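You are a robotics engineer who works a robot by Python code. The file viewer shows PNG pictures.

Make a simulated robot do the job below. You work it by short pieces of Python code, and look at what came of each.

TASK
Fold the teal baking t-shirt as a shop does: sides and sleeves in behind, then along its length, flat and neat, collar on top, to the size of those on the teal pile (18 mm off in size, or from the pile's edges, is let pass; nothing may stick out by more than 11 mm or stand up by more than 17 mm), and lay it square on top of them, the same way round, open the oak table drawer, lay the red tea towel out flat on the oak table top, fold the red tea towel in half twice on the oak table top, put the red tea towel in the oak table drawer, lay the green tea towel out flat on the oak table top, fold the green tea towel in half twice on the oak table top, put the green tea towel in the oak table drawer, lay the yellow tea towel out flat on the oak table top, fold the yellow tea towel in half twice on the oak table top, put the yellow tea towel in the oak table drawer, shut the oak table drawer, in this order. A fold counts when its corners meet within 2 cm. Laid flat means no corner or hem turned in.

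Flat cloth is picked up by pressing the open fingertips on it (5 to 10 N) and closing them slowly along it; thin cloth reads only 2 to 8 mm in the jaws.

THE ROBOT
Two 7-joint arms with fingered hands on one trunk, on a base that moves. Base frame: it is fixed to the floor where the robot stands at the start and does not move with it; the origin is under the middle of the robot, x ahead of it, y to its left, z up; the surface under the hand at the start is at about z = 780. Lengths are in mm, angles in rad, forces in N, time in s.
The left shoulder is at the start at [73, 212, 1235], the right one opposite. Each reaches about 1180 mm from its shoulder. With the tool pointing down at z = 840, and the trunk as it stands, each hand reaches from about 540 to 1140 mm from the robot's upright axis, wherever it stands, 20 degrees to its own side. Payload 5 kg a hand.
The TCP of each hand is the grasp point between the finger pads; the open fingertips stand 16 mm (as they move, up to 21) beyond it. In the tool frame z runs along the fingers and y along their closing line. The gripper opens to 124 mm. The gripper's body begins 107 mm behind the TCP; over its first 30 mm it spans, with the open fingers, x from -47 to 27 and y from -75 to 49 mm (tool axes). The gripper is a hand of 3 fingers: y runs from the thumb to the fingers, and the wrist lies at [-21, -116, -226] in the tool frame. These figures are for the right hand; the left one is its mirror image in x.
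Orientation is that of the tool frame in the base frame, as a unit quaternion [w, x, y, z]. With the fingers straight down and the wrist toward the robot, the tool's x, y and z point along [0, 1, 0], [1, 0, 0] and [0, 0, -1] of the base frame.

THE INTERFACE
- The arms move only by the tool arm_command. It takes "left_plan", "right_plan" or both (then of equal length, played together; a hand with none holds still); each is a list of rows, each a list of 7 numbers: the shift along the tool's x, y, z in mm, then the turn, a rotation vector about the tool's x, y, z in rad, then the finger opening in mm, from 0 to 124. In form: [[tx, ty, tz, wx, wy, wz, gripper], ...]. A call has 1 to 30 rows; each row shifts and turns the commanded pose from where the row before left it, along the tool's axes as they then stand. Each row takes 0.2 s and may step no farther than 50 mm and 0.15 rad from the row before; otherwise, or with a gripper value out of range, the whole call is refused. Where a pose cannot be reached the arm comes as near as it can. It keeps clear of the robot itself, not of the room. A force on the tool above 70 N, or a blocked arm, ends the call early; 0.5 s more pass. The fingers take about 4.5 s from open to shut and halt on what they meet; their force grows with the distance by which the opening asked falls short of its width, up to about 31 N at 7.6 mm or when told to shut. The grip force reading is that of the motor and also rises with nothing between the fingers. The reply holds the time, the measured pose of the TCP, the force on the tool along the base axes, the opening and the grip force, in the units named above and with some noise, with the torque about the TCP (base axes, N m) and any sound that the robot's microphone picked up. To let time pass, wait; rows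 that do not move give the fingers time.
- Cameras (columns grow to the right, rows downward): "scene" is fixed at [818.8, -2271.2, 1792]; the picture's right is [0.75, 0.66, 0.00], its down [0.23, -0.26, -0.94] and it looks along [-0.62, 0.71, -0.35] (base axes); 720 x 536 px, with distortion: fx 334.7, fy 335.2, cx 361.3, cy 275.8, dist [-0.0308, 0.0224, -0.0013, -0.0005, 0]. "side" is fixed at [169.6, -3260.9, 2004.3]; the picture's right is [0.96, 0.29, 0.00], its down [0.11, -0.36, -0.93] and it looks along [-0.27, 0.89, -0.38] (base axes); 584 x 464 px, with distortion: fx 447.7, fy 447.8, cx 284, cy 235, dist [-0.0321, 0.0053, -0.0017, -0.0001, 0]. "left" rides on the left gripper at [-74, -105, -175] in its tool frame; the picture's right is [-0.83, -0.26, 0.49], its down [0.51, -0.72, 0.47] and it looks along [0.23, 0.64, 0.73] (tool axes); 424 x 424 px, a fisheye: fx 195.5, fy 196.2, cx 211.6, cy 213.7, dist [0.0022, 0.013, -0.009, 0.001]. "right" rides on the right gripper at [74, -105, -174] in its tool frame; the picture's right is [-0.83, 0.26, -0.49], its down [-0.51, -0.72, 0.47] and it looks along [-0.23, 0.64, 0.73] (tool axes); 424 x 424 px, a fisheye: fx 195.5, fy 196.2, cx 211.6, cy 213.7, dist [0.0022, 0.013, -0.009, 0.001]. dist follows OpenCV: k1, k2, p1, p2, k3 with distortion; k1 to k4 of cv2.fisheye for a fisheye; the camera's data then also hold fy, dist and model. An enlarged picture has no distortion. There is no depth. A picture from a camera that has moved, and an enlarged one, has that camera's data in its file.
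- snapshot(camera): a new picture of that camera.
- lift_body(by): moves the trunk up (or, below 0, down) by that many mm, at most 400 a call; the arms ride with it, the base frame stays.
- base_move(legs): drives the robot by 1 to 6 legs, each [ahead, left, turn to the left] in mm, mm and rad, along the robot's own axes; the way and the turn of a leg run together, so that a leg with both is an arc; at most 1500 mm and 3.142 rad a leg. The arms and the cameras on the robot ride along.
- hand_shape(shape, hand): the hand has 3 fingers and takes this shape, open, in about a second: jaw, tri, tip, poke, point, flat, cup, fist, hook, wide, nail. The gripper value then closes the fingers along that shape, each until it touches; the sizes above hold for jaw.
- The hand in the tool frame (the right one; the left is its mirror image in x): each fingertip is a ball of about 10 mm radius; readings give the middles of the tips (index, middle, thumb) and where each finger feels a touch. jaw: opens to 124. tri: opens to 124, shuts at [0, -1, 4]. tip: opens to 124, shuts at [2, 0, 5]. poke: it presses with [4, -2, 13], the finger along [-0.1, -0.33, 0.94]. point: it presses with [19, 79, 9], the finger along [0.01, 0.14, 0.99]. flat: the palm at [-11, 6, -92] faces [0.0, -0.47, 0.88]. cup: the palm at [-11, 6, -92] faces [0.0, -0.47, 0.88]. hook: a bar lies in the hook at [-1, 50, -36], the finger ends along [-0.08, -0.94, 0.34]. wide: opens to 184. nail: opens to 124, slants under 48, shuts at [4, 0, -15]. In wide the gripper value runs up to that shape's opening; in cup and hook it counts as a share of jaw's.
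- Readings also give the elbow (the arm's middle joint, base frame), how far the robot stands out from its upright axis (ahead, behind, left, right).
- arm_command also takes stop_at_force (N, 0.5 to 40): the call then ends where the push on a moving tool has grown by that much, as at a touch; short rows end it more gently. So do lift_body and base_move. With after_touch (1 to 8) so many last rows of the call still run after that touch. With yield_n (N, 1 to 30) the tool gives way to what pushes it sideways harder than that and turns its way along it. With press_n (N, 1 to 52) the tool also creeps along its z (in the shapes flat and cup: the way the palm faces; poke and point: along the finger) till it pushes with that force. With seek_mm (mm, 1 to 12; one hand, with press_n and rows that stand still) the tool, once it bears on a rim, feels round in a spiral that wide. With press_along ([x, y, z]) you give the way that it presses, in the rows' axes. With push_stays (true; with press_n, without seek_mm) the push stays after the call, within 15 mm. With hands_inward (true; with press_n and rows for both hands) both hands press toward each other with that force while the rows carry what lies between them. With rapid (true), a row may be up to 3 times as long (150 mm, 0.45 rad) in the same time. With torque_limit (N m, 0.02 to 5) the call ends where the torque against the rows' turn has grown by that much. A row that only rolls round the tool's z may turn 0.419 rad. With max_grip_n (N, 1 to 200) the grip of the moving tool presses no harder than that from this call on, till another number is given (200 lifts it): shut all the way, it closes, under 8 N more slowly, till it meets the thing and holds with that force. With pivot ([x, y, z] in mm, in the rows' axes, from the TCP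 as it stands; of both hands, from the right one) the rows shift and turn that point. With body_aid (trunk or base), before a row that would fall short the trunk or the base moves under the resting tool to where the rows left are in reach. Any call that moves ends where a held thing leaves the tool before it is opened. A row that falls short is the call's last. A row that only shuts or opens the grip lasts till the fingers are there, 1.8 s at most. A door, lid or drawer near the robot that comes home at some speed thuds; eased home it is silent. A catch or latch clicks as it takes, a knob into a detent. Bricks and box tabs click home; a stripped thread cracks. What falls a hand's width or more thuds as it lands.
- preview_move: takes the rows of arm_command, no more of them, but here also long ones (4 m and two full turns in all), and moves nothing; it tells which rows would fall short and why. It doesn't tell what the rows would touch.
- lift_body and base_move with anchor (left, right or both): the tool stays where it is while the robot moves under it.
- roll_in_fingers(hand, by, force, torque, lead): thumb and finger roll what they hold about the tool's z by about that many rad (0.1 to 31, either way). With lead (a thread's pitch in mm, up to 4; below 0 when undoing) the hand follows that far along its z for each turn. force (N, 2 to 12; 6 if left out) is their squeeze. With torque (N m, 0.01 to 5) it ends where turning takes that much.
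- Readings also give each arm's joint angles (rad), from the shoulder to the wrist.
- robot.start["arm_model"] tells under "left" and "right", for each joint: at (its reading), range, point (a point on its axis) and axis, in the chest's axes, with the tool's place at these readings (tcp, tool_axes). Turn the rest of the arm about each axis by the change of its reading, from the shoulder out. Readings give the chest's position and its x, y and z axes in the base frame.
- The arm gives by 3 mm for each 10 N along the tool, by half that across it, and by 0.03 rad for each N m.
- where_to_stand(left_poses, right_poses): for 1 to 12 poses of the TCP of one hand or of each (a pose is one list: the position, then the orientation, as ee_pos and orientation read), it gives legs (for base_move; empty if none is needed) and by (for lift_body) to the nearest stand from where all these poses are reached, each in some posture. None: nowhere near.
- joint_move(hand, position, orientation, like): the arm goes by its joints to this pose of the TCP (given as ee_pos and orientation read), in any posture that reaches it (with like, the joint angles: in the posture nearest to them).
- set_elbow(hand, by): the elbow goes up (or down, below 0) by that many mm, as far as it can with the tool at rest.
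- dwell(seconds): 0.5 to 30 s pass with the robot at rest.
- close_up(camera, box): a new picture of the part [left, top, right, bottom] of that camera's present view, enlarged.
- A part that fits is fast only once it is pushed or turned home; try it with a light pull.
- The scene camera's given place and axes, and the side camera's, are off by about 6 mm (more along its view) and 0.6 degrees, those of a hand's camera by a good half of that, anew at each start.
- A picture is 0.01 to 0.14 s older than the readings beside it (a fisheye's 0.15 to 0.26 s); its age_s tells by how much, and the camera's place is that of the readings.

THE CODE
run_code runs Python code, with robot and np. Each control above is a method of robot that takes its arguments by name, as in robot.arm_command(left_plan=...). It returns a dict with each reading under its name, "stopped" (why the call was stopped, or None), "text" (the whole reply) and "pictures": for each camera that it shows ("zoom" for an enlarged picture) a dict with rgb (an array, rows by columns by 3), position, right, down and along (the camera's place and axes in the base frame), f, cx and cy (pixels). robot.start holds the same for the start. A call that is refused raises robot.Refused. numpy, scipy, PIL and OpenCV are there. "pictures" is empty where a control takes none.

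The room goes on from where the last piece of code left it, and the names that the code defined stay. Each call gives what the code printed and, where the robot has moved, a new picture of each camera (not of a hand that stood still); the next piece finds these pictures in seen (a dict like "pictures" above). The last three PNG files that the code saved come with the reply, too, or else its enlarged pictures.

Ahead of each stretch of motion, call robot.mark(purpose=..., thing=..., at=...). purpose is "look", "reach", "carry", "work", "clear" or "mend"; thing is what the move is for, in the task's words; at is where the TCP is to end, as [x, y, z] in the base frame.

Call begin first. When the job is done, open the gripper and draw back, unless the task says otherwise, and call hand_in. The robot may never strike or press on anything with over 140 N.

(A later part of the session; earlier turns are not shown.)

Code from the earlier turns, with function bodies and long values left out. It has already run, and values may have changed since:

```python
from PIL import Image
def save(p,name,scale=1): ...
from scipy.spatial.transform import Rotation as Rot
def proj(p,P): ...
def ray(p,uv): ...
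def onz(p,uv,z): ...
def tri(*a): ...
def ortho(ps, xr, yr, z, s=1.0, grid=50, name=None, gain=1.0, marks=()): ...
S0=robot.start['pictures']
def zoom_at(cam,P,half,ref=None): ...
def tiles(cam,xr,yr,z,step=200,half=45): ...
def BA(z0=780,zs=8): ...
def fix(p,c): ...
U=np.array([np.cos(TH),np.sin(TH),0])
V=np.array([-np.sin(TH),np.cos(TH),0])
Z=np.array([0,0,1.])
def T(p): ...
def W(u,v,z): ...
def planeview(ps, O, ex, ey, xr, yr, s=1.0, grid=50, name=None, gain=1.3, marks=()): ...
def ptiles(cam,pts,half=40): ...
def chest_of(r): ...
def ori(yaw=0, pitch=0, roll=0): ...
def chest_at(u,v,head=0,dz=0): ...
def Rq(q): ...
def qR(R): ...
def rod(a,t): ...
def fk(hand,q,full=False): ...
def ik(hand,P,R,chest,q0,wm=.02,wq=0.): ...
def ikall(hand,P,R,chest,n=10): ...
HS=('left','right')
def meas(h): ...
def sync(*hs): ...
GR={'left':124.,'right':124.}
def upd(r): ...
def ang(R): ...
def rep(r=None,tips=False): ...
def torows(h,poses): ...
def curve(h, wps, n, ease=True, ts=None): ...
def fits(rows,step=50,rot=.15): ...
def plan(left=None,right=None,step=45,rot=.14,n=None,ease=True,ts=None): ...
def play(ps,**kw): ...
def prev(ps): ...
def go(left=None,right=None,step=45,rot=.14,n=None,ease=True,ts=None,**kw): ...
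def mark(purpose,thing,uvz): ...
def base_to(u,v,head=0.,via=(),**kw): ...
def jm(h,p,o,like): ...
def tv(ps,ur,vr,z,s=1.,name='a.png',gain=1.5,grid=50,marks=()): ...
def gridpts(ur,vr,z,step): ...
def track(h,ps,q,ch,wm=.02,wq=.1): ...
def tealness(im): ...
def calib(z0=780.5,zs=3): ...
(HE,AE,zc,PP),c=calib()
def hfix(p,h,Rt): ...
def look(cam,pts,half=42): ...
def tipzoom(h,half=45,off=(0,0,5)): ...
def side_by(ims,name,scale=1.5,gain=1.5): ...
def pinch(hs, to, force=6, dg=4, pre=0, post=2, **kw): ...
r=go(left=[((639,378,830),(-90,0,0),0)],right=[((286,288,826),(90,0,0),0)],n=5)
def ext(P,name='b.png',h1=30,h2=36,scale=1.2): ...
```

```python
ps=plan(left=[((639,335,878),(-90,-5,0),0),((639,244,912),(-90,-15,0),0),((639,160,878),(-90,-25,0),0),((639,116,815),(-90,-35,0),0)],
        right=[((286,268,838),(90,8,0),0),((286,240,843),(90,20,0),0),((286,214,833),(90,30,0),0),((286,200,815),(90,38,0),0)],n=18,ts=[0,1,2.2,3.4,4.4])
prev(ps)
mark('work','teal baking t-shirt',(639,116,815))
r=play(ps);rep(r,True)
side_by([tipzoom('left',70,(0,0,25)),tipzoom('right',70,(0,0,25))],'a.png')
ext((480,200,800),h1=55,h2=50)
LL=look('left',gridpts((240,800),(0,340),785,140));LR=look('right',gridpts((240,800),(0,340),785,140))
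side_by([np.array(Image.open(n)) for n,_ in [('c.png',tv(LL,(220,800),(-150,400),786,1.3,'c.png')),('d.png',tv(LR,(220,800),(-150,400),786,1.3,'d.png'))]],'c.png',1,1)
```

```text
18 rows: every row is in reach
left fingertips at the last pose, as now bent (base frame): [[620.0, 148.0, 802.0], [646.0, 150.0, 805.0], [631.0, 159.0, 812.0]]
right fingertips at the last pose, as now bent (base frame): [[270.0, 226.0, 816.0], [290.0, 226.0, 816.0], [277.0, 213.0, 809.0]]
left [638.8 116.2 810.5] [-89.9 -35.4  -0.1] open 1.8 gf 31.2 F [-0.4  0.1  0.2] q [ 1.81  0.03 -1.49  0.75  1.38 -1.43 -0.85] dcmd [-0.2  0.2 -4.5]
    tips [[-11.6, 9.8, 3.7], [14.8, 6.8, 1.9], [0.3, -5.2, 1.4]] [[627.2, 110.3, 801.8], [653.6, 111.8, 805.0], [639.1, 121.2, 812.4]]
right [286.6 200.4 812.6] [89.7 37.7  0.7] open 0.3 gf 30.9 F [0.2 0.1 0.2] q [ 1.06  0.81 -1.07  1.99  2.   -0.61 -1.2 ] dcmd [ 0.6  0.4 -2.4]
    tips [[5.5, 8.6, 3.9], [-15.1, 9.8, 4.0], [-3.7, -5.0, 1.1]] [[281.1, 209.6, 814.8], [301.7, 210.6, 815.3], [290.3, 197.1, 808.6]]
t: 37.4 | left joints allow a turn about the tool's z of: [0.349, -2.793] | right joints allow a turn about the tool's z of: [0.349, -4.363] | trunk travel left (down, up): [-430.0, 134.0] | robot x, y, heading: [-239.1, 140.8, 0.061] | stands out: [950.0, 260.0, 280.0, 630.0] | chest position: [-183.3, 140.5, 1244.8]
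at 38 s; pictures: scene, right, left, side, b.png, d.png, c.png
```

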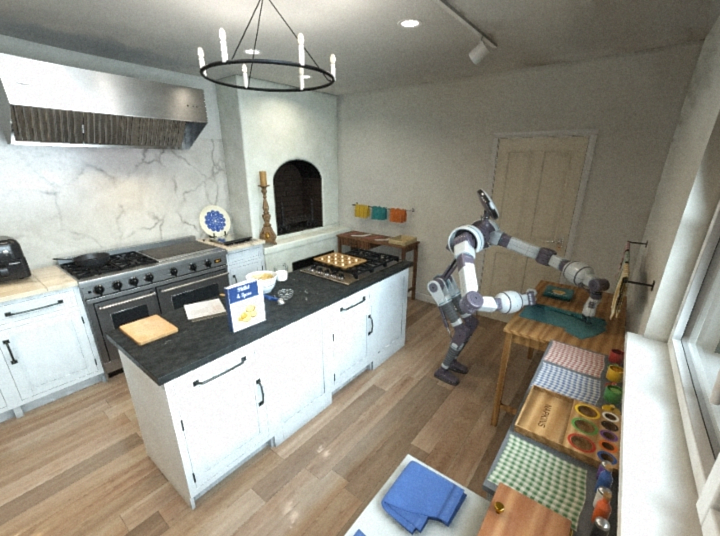

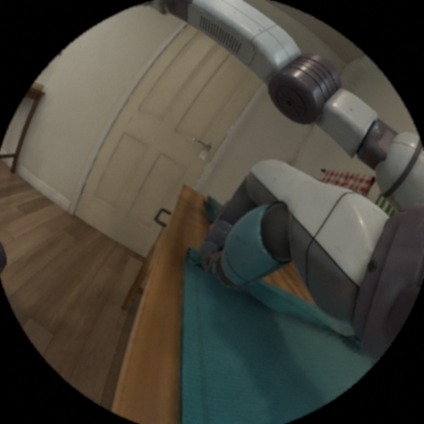

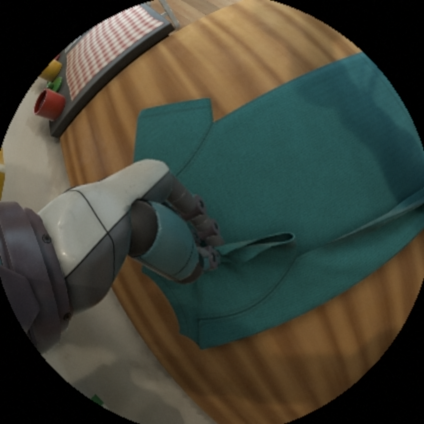

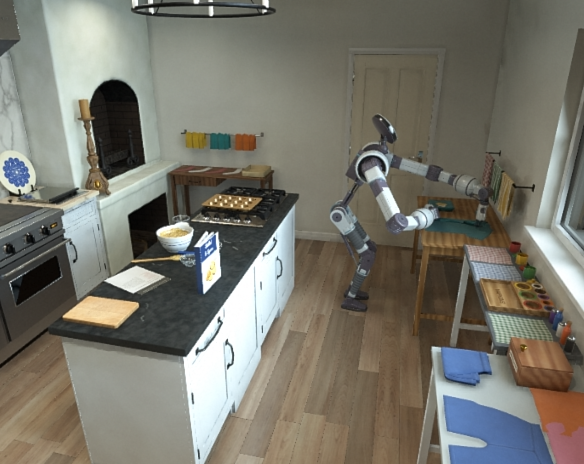

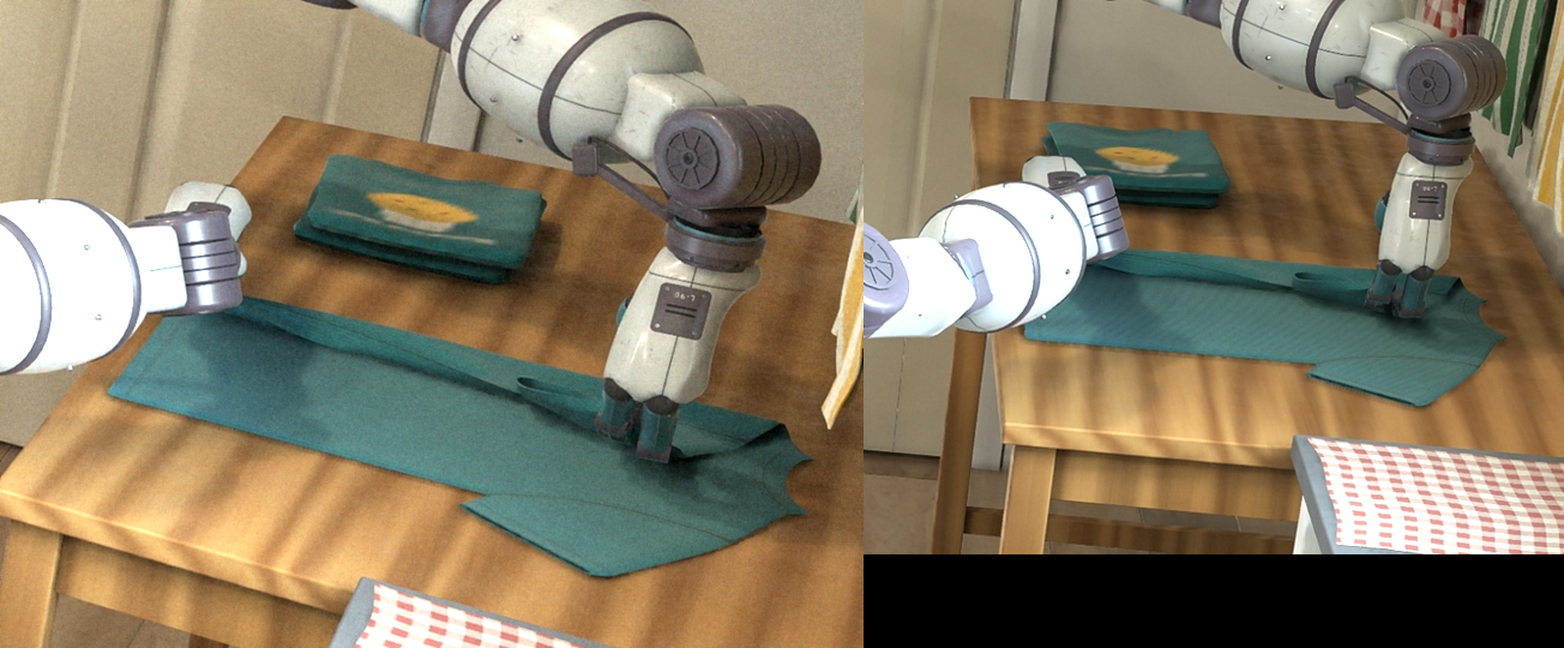

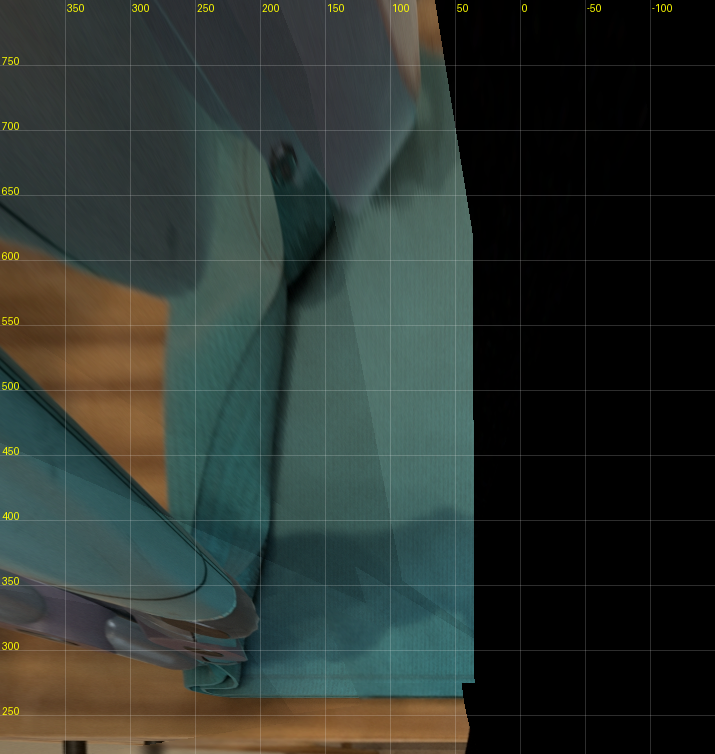

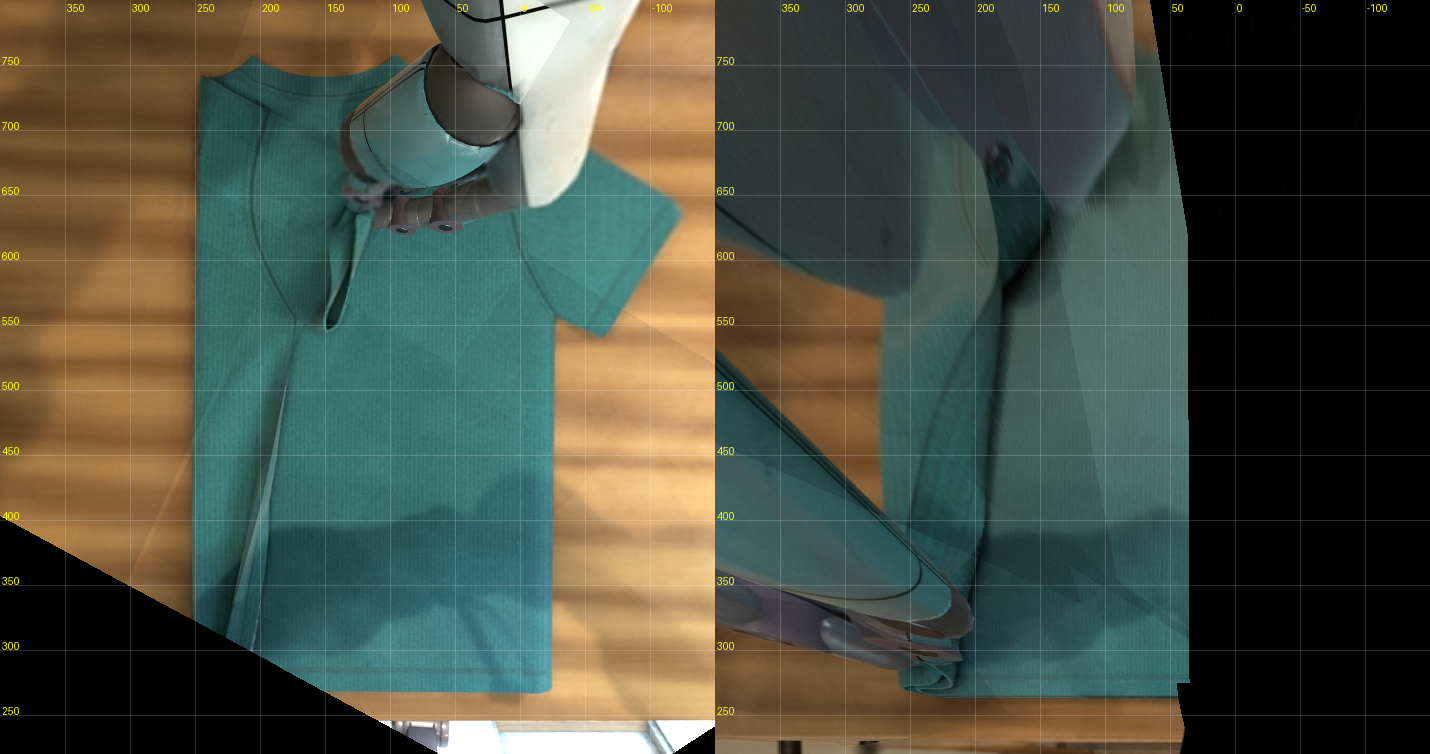

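```python
side_by([tipzoom('left',60,(0,0,25)),tipzoom('right',45,(0,0,25))],'a.png',1.8,1.8)
def tvs(lst,ur,vr,z,s,name='c.png',gain=1.5,grid=50):
    ims=[]
    for L in lst:
        tv(L,ur,vr,z,s,'/tmp/_t.png',gain,grid);ims.append(np.array(Image.open('/tmp/_t.png')))
    side_by(ims,name,1,1)
```

```text
at 38 s; pictures: a.png
```

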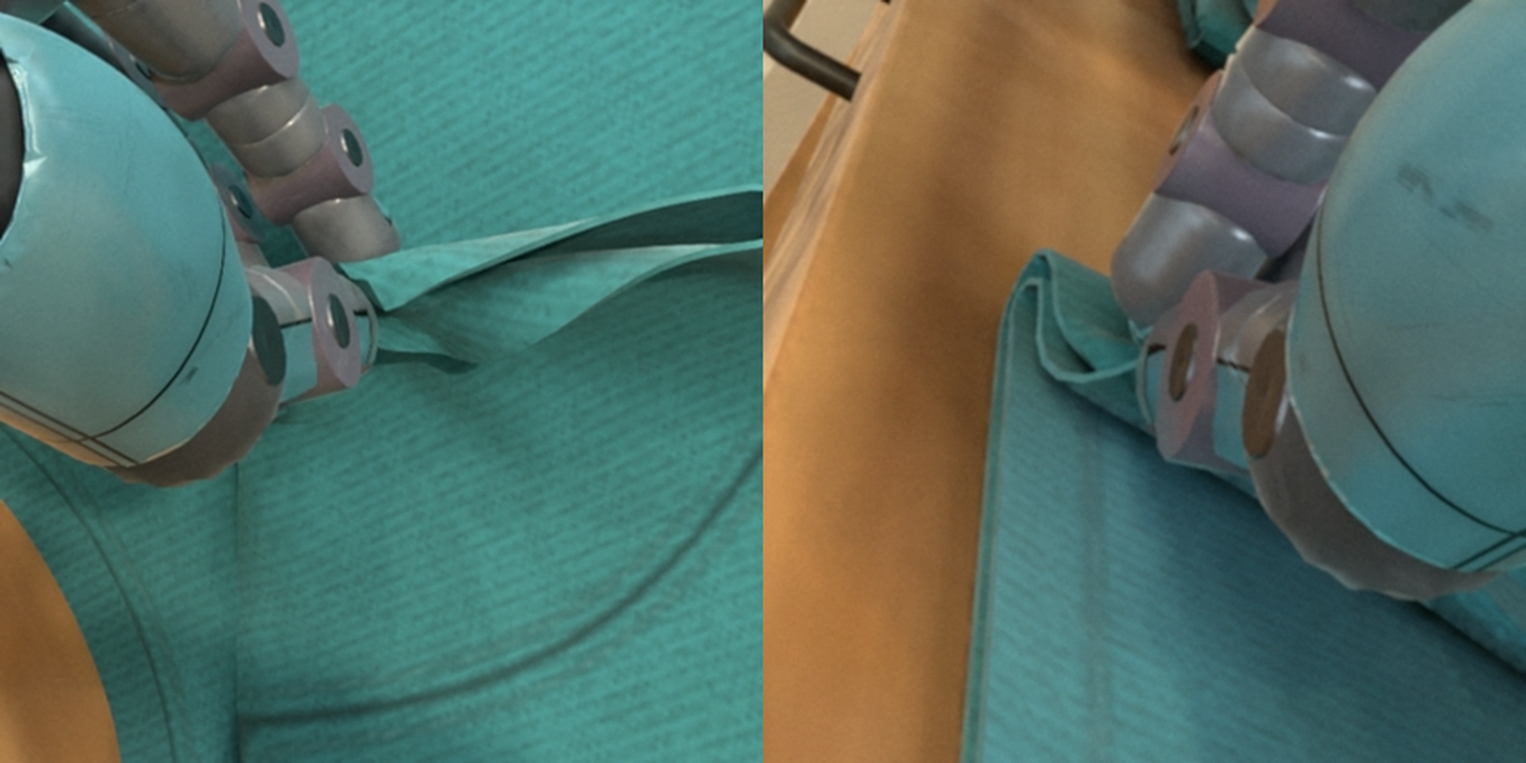

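```python
mark('work','teal baking t-shirt',(639,94,803))
r=go(left=[((639,94,805),(-90,-42,0),0)],right=[((286,178,808),(90,45,0),0)],n=5);rep(r,True)
side_by([tipzoom('left',60,(0,0,25)),tipzoom('right',45,(0,0,25))],'a.png',1.8,1.8)
LL=look('left',gridpts((240,800),(0,340),785,140));LR=look('right',gridpts((240,520),(100,340),785,140))
tvs([LL,LR],(220,800),(-150,400),784,1.3)
```

```text
left [638.2  94.1 800.3] [-89.9 -42.4  -0.4] open 1.8 gf 30.9 F [-0.4 -0.7 -0.1] q [ 1.81 -0.11 -1.54  0.56  1.33 -1.46 -0.87] dcmd [-0.8  0.1 -4.7]
    tips [[-11.6, 9.8, 3.7], [14.8, 6.8, 1.9], [0.3, -5.2, 1.4]] [[626.6, 89.3, 791.0], [653.0, 90.5, 794.2], [638.5, 98.9, 802.8]]
right [286.1 177.6 805.7] [89.7 44.5  0.4] open 0.2 gf 31.4 F [ 0.4 -0.   0.1] q [ 0.91  0.81 -0.93  1.93  2.19 -0.69 -1.44] dcmd [ 0.1 -0.4 -2.3]
    tips [[5.0, 7.0, 3.8], [-15.1, 9.8, 4.0], [-3.7, -5.0, 1.1]] [[281.1, 185.2, 807.9], [301.2, 187.4, 809.6], [289.8, 174.8, 801.4]]
t: 39.1 | left joints allow a turn about the tool's z of: [0.0, -2.443] | right joints allow a turn about the tool's z of: [1.571, -2.618] | trunk travel left (down, up): [-430.0, 134.0] | robot x, y, heading: [-239.1, 140.8, 0.061] | stands out: [950.0, 260.0, 280.0, 630.0] | chest position: [-183.3, 140.0, 1244.8]
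at 39 s; pictures: scene, right, left, side, a.png, _t.png, c.png
```

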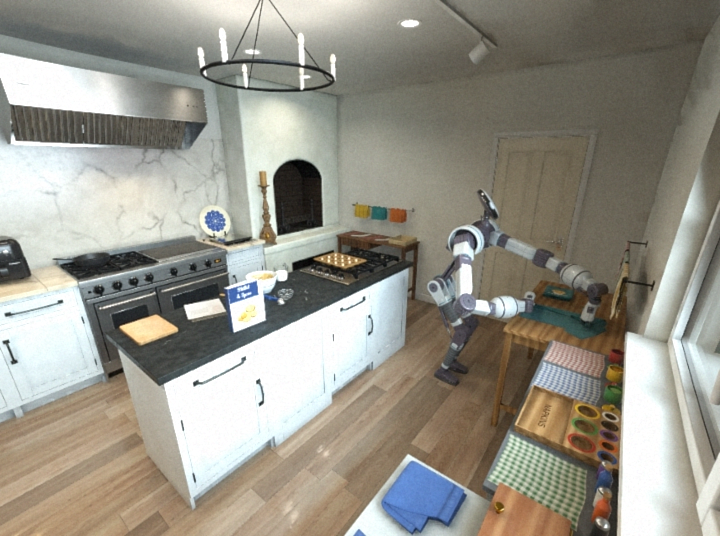

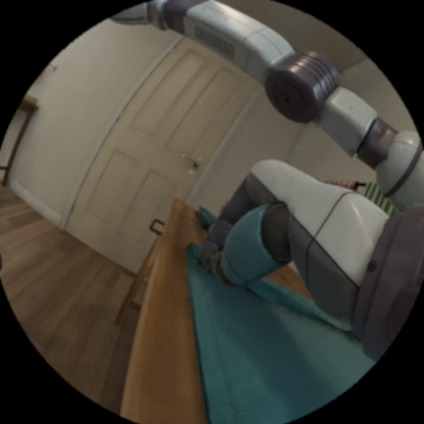

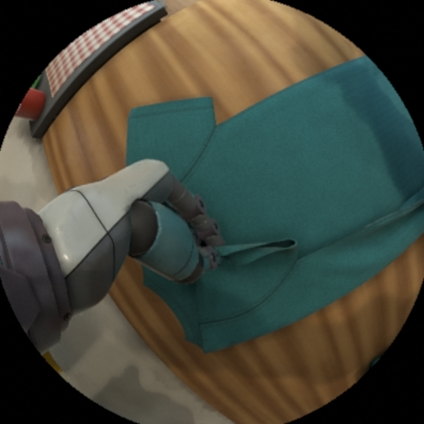

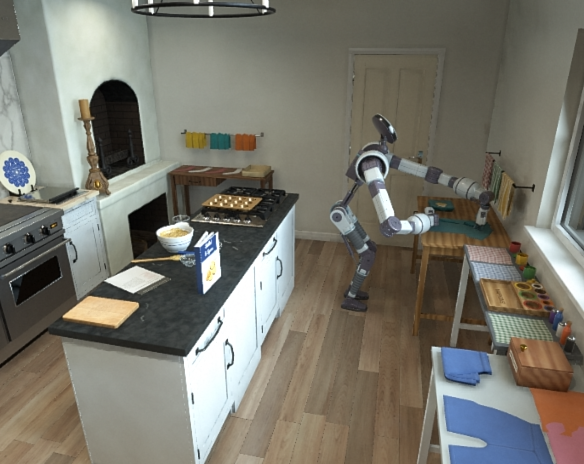

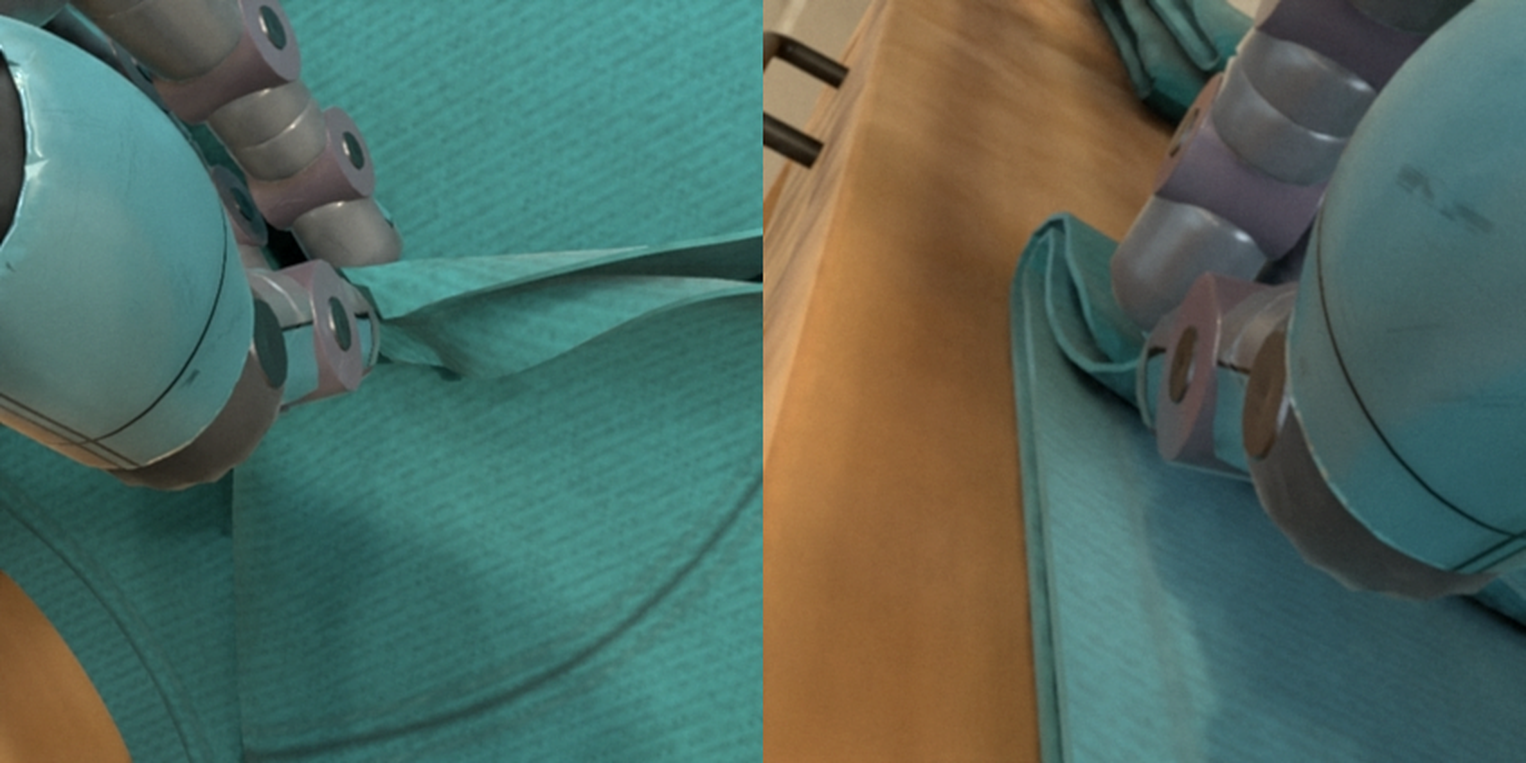

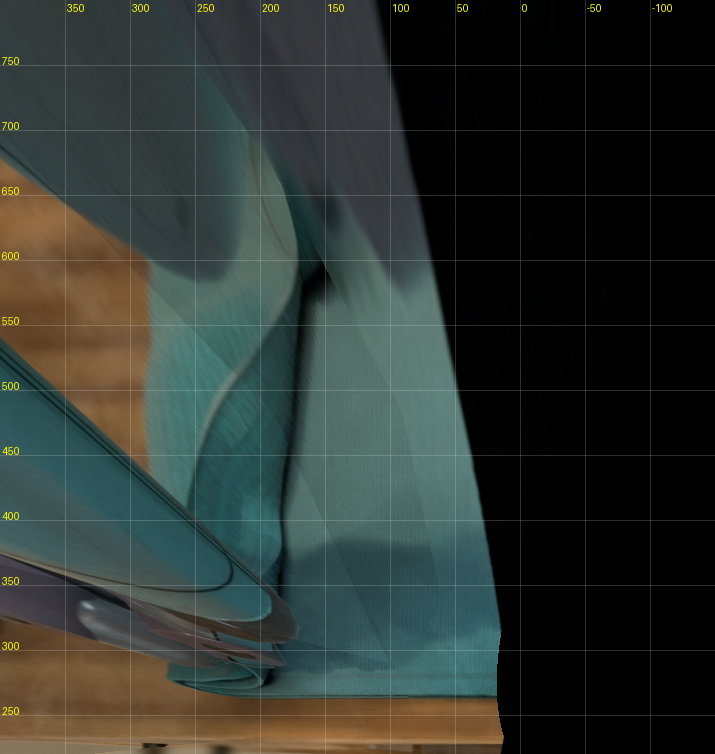

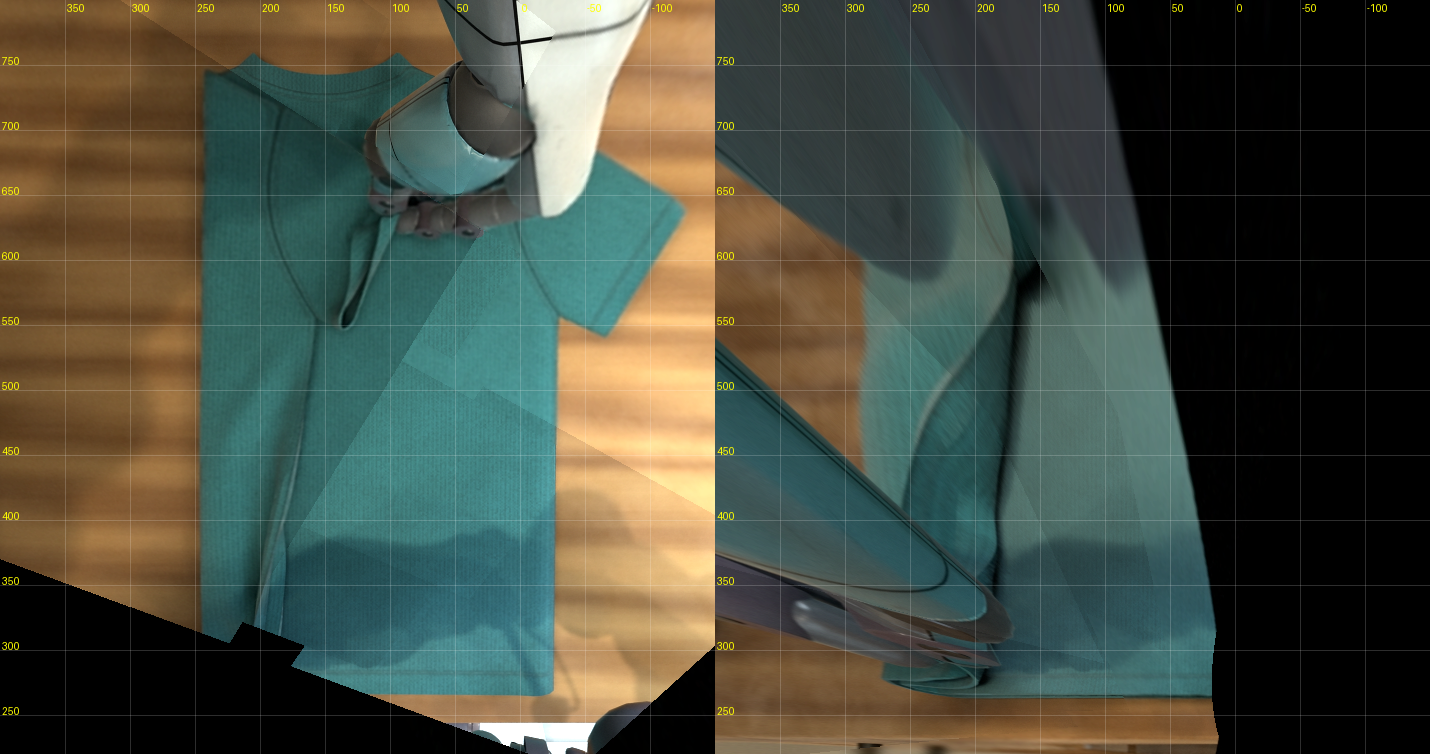

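```python
import io
def planeview_img(ps,ur,vr,z,s,gain=1.5,grid=50,marks=()):
    b=io.BytesIO();b.name='x.png';planeview(ps,Z*z,U,V,ur,vr,s,grid,b,gain,marks);b.seek(0);return np.array(Image.open(b))
def tvs(lst,ur,vr,z,s,name='c.png',gain=1.5,grid=50,marks=()):
    side_by([planeview_img(L,ur,vr,z,s,gain,grid,marks) for L in lst],name,1,1)
mark('clear','teal baking t-shirt',(639,50,870))
r=go(left=[((639,101,813),None,20),((639,103,821),None,36),((639,70,828),None,36),((637,50,870),(-90,-30,0),36)],
     right=[((286,185,816),None,20),((286,187,824),None,36),((286,155,830),None,36),((286,125,870),(90,30,0),36)],n=14,ts=[0,4,7,10,14],ease=False);rep(r,True)
LL=look('left',gridpts((240,800),(0,340),785,140));LR=look('right',gridpts((240,520),(100,340),785,140))
tvs([LL,LR],(220,800),(-150,400),784,1.3)
ext((480,200,800),h1=55,h2=50);
```

```text
left [637.2  49.9 865.5] [-90.2 -30.4  -0.2] open 35.2 gf 0.1 F [-0.3 -0.4 -0.3] q [ 1.86 -0.03 -1.44  0.72  1.44 -1.44 -0.83] dcmd [ 0.2 -0.1 -4.5]
    tips [[-9.1, 28.4, 5.0], [16.1, 28.3, 5.0], [0.7, -29.2, 2.8]] [[628.0, 28.0, 846.9], [653.2, 28.0, 846.8], [638.0, 76.5, 877.9]]
right [287.3 124.5 867.8] [89.7 29.9  0. ] open 36.3 gf 0.0 F [ 0.2 -0.   0. ] q [ 1.18  0.98 -1.07  2.11  1.95 -0.68 -1.02] dcmd [ 1.3 -0.5 -2.2]
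    tips [[8.5, 27.9, 3.9], [-15.2, 28.2, 5.5], [0.2, -28.8, 3.3]] [[278.9, 150.7, 878.3], [302.6, 151.6, 877.1], [287.0, 101.2, 850.6]]
t: 42.7 | left joints allow a turn about the tool's z of: [0.175, -2.618] | right joints allow a turn about the tool's z of: [0.349, -2.793] | trunk travel left (down, up): [-430.0, 134.0] | robot x, y, heading: [-239.1, 140.8, 0.061] | stands out: [950.0, 260.0, 280.0, 680.0] | chest position: [-183.1, 140.0, 1244.3]
at 43 s; pictures: scene, right, left, side, c.png, b.png
```

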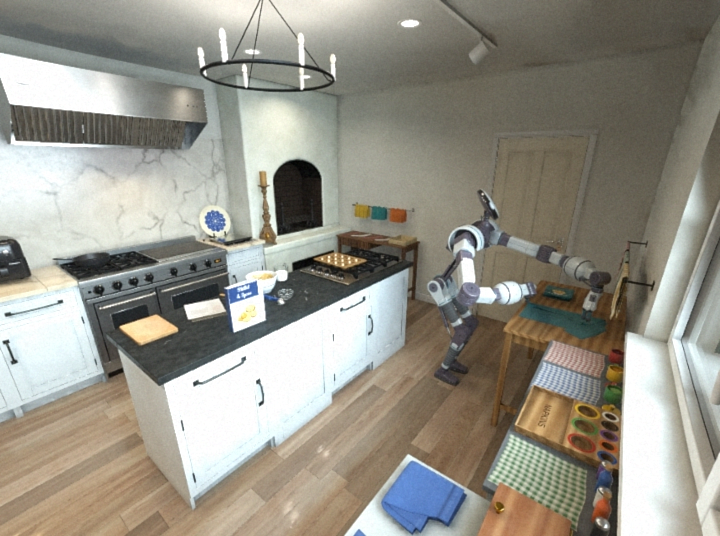

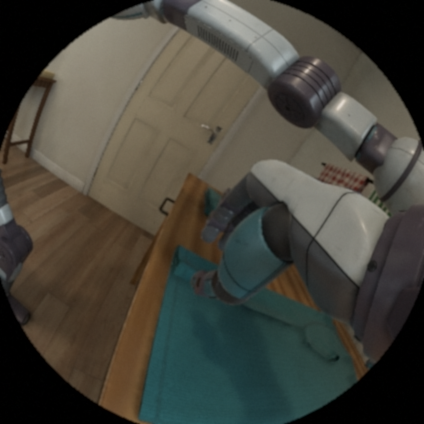

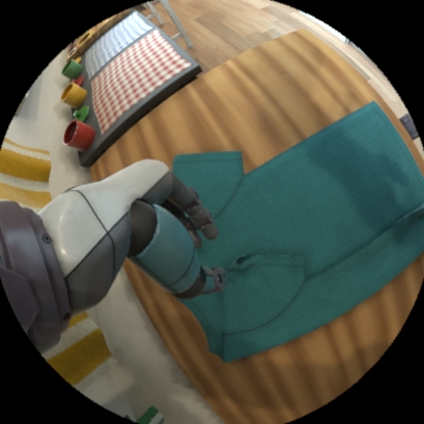

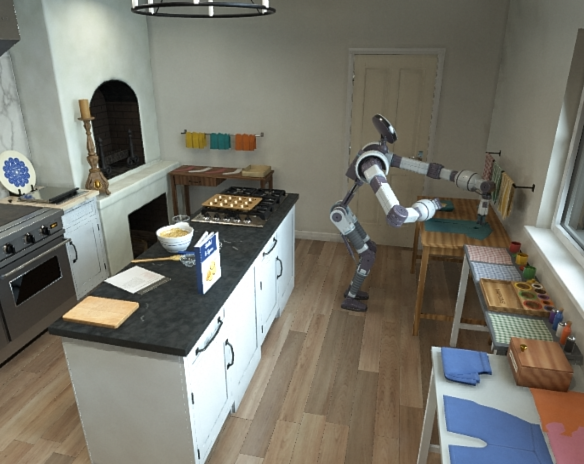

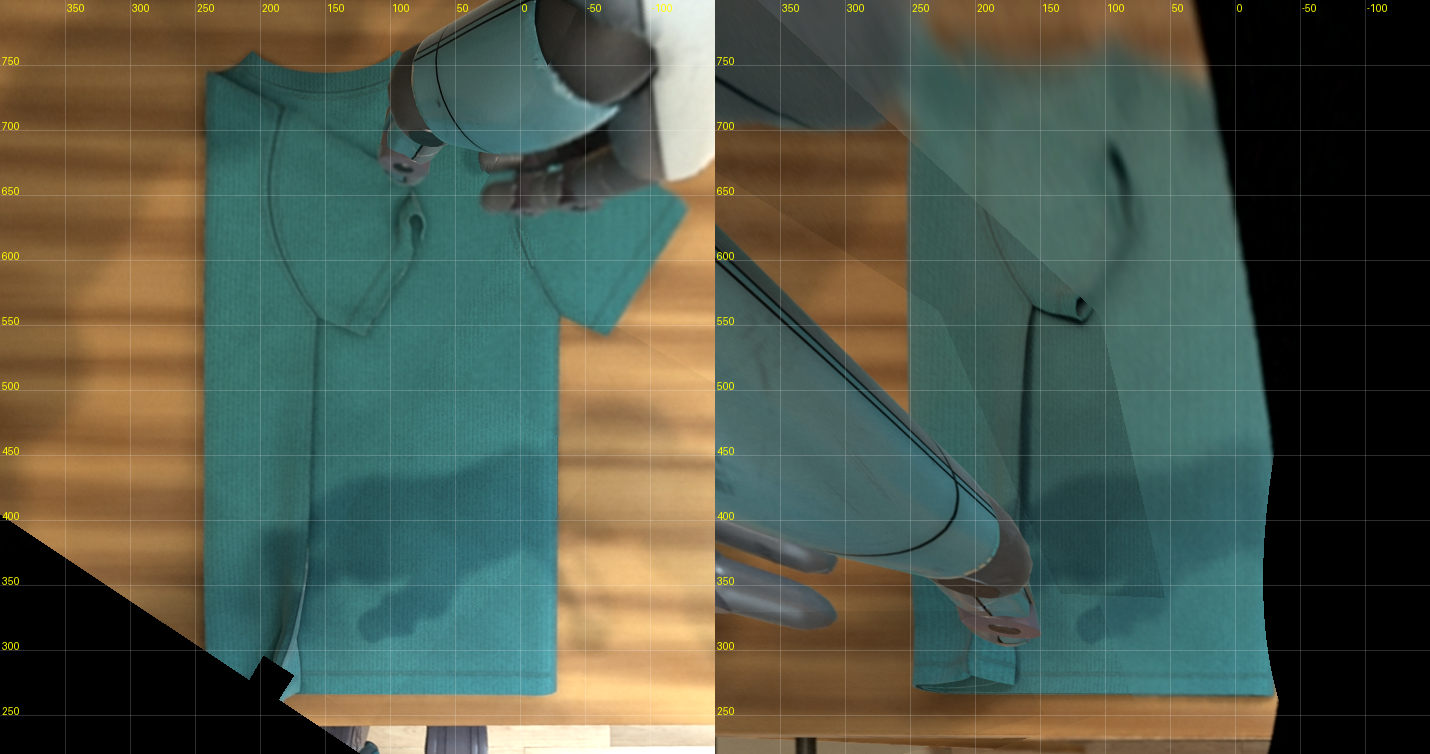

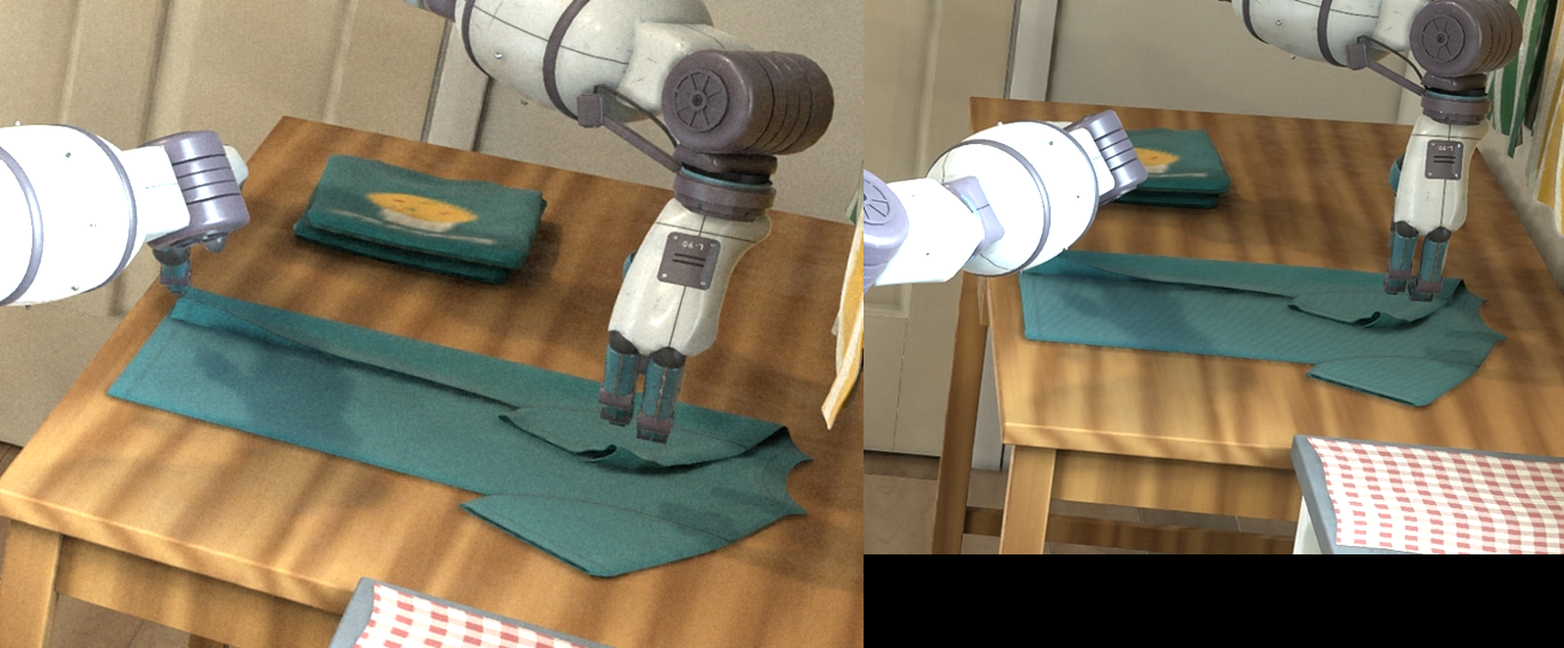

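```python
side_by([zoom_at('left',W(620,85,790),30),zoom_at('right',W(275,190,790),30)],'a.png',1.8,1.8)
side_by([zoom_at('left',W(300,180,790),25),zoom_at('right',W(600,100,790),20)],'c.png',1.8,1.8)
ext((620,90,790),h1=14,h2=14);
```

```text
at 43 s; pictures: a.png, c.png, b.png
```

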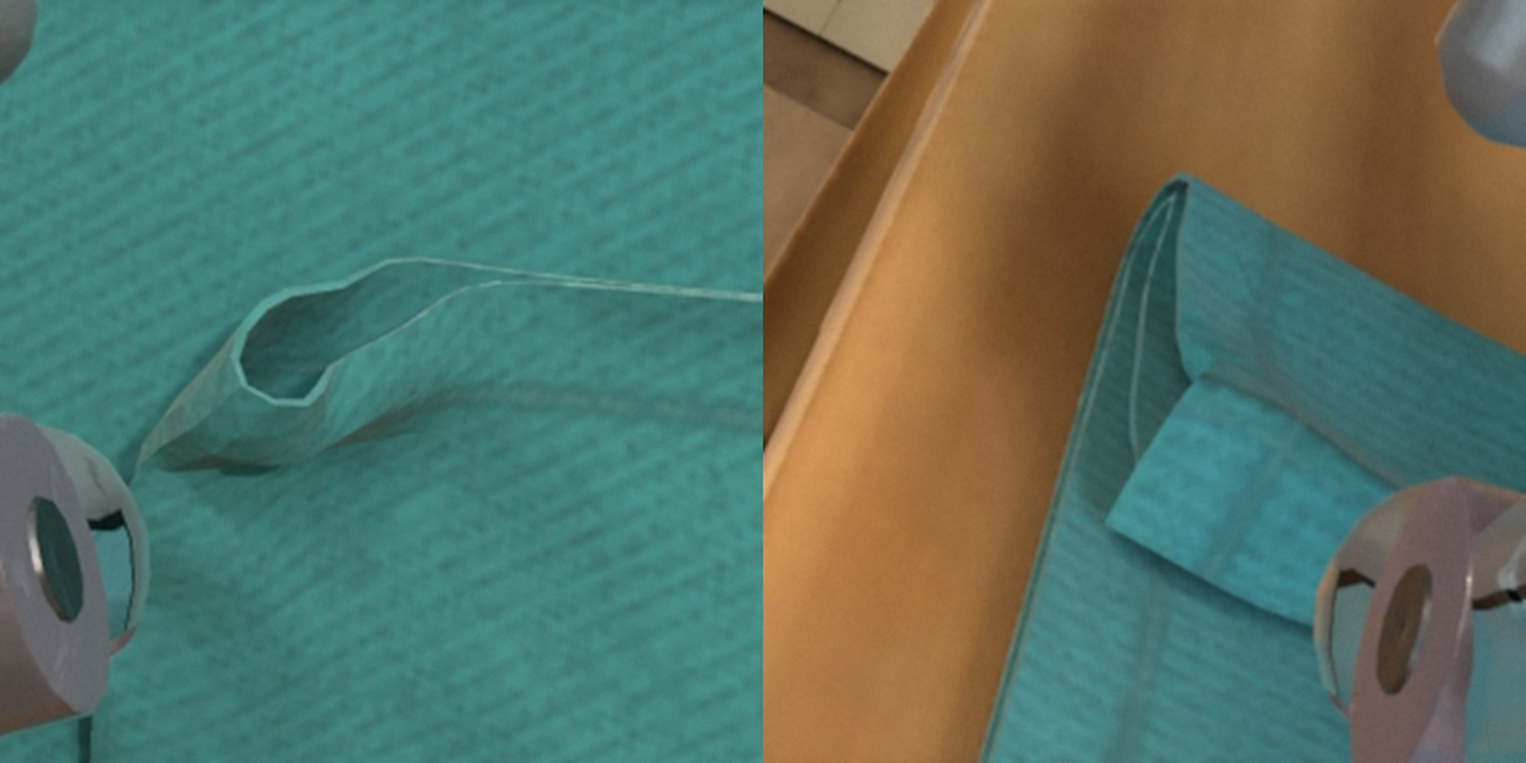

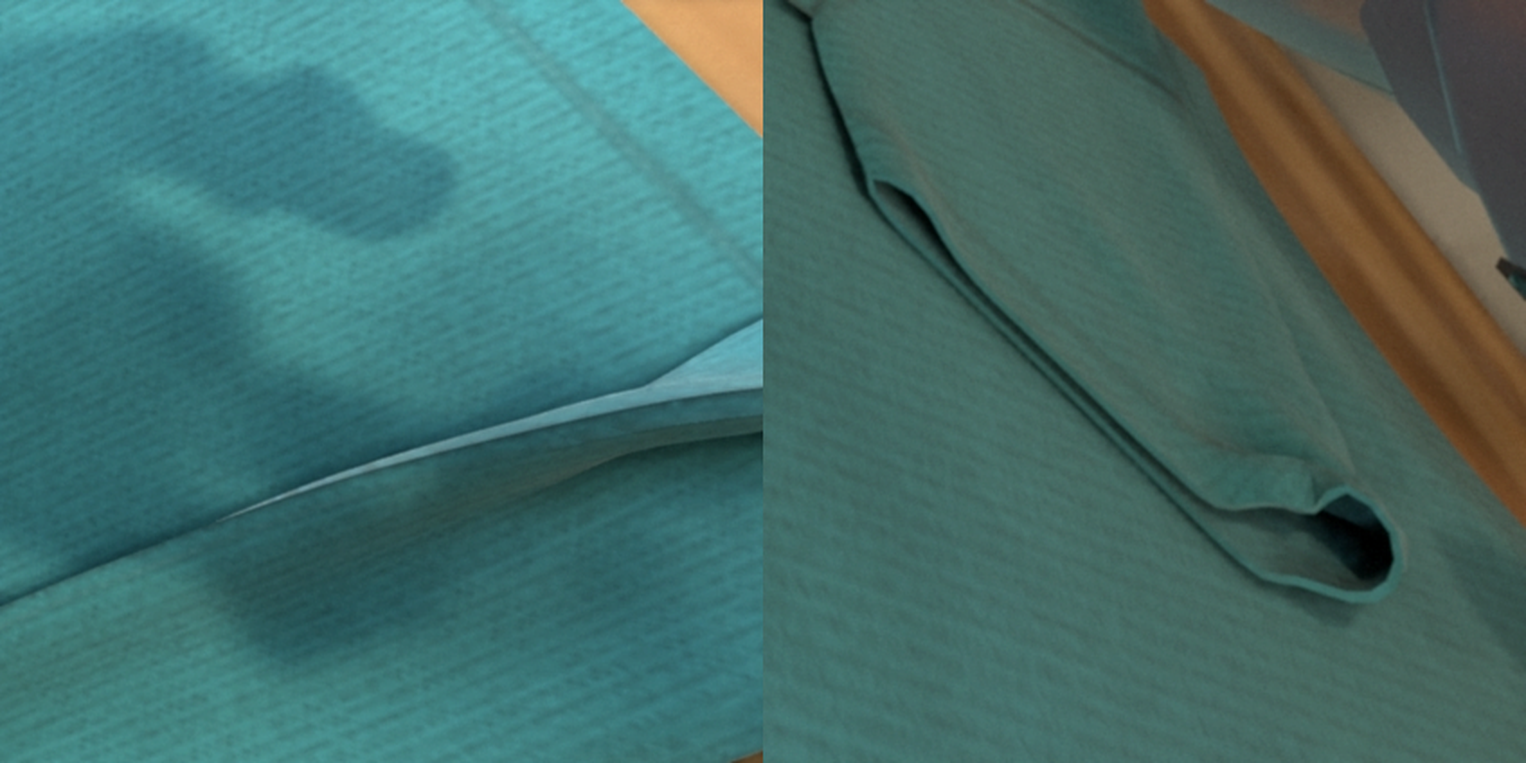

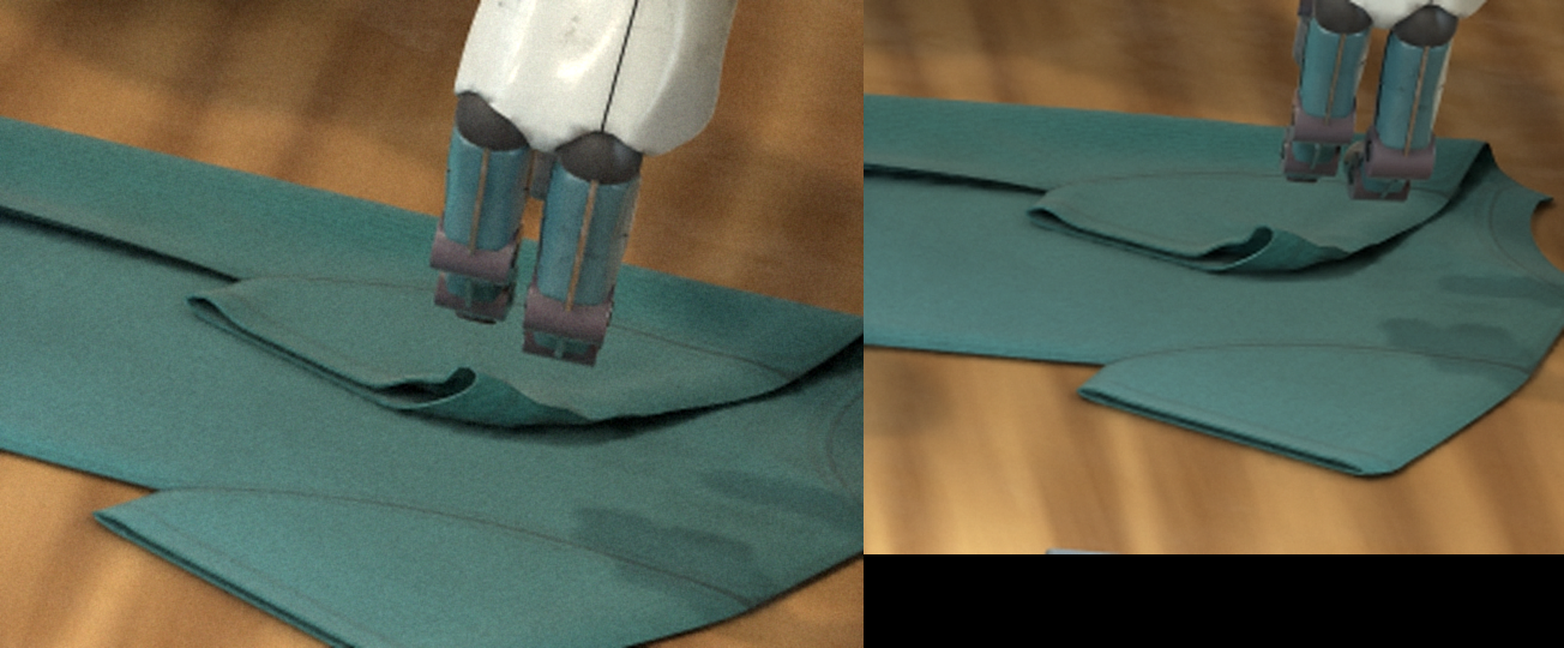

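```python
sync()
mark('work','teal baking t-shirt',(630,45,795))
r=go(left=[((630,84,835),(-90,-10,0),36),((630,86,803),(-90,0,0),36),((632,66,798),None,36),((636,44,797),None,36)],
     right=[((292,186,842),(90,10,0),36),((292,190,813),(90,0,0),36),((292,168,809),None,36),((292,140,807),None,36)],n=14,ts=[0,4,7,10,13]);rep(r,True)
r=go(left=[(None,None,None)],right=[(None,None,None)],n=5,press_n=4);rep(r,True)
side_by([tipzoom('left',60,(0,0,25)),tipzoom('right',60,(0,0,25))],'a.png',1.8,1.8)
ext((480,200,800),h1=55,h2=50);
```

```text
left [635.4  43.5 796.2] [-89.9   0.    0.2] open 35.2 gf 0.1 F [-0.2 -0.1  0.1] q [ 1.65  0.16 -1.23  0.87  1.64 -1.14 -1.04] dcmd [-0.6 -0.5 -0.8]
    tips [[-9.1, 28.4, 5.0], [16.1, 28.3, 5.0], [0.7, -29.2, 2.8]] [[626.4, 15.1, 791.2], [651.6, 15.2, 791.3], [636.1, 72.7, 793.4]]
right [291.4 139.8 806.3] [90.2 -0.1  0. ] open 36.5 gf 0.0 F [0.1 0.1 0.1] q [ 1.45  0.81 -1.35  2.1   1.35 -0.98 -0.4 ] dcmd [-0.6 -0.2 -0.7]
    tips [[8.5, 27.9, 3.9], [-15.2, 28.2, 5.5], [0.2, -28.8, 3.3]] [[282.8, 167.7, 802.3], [306.5, 168.0, 800.7], [291.3, 111.0, 803.1]]
t: 45.8 | left joints allow a turn about the tool's z of: [0.349, -3.142] | right joints allow a turn about the tool's z of: [1.92, -3.142] | trunk travel left (down, up): [-430.0, 134.0] | robot x, y, heading: [-239.1, 140.8, 0.061] | stands out: [950.0, 260.0, 350.0, 620.0] | chest position: [-183.1, 140.1, 1243.9]
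left [636.1  43.3 790.5] [-89.8  -0.1   0.3] open 35.5 gf 0.0 F [0.2 0.2 3.6] q [ 1.65  0.15 -1.23  0.86  1.64 -1.14 -1.05] dcmd [0. 0. 0.]
    tips [[-9.1, 28.4, 5.0], [16.1, 28.3, 5.0], [0.7, -29.2, 2.8]] [[627.1, 14.9, 785.4], [652.3, 15.0, 785.5], [636.7, 72.5, 787.8]]
right [291.  140.5 801.6] [90.2 -0.   0. ] open 35.0 gf 0.1 F [ 0.2 -0.4  3.3] q [ 1.45  0.81 -1.35  2.1   1.34 -0.98 -0.4 ] dcmd [0. 0. 0.]
    tips [[8.6, 26.8, 5.2], [-15.6, 27.0, 3.5], [0.2, -28.8, 3.3]] [[282.3, 167.3, 796.4], [306.5, 167.6, 798.1], [290.9, 111.7, 798.3]]
t: 47.3 | left_mean force: [0.1, 0.06, 1.35] | right_mean force: [0.21, -0.04, 1.21] | left joints allow a turn about the tool's z of: [0.349, -3.142] | right joints allow a turn about the tool's z of: [1.92, -3.142] | trunk travel left (down, up): [-430.0, 134.0] | robot x, y, heading: [-239.1, 140.8, 0.061] | stands out: [950.0, 260.0, 340.0, 620.0] | chest position: [-183.7, 140.2, 1244.2]
at 47 s; pictures: scene, right, left, side, a.png, b.png
```

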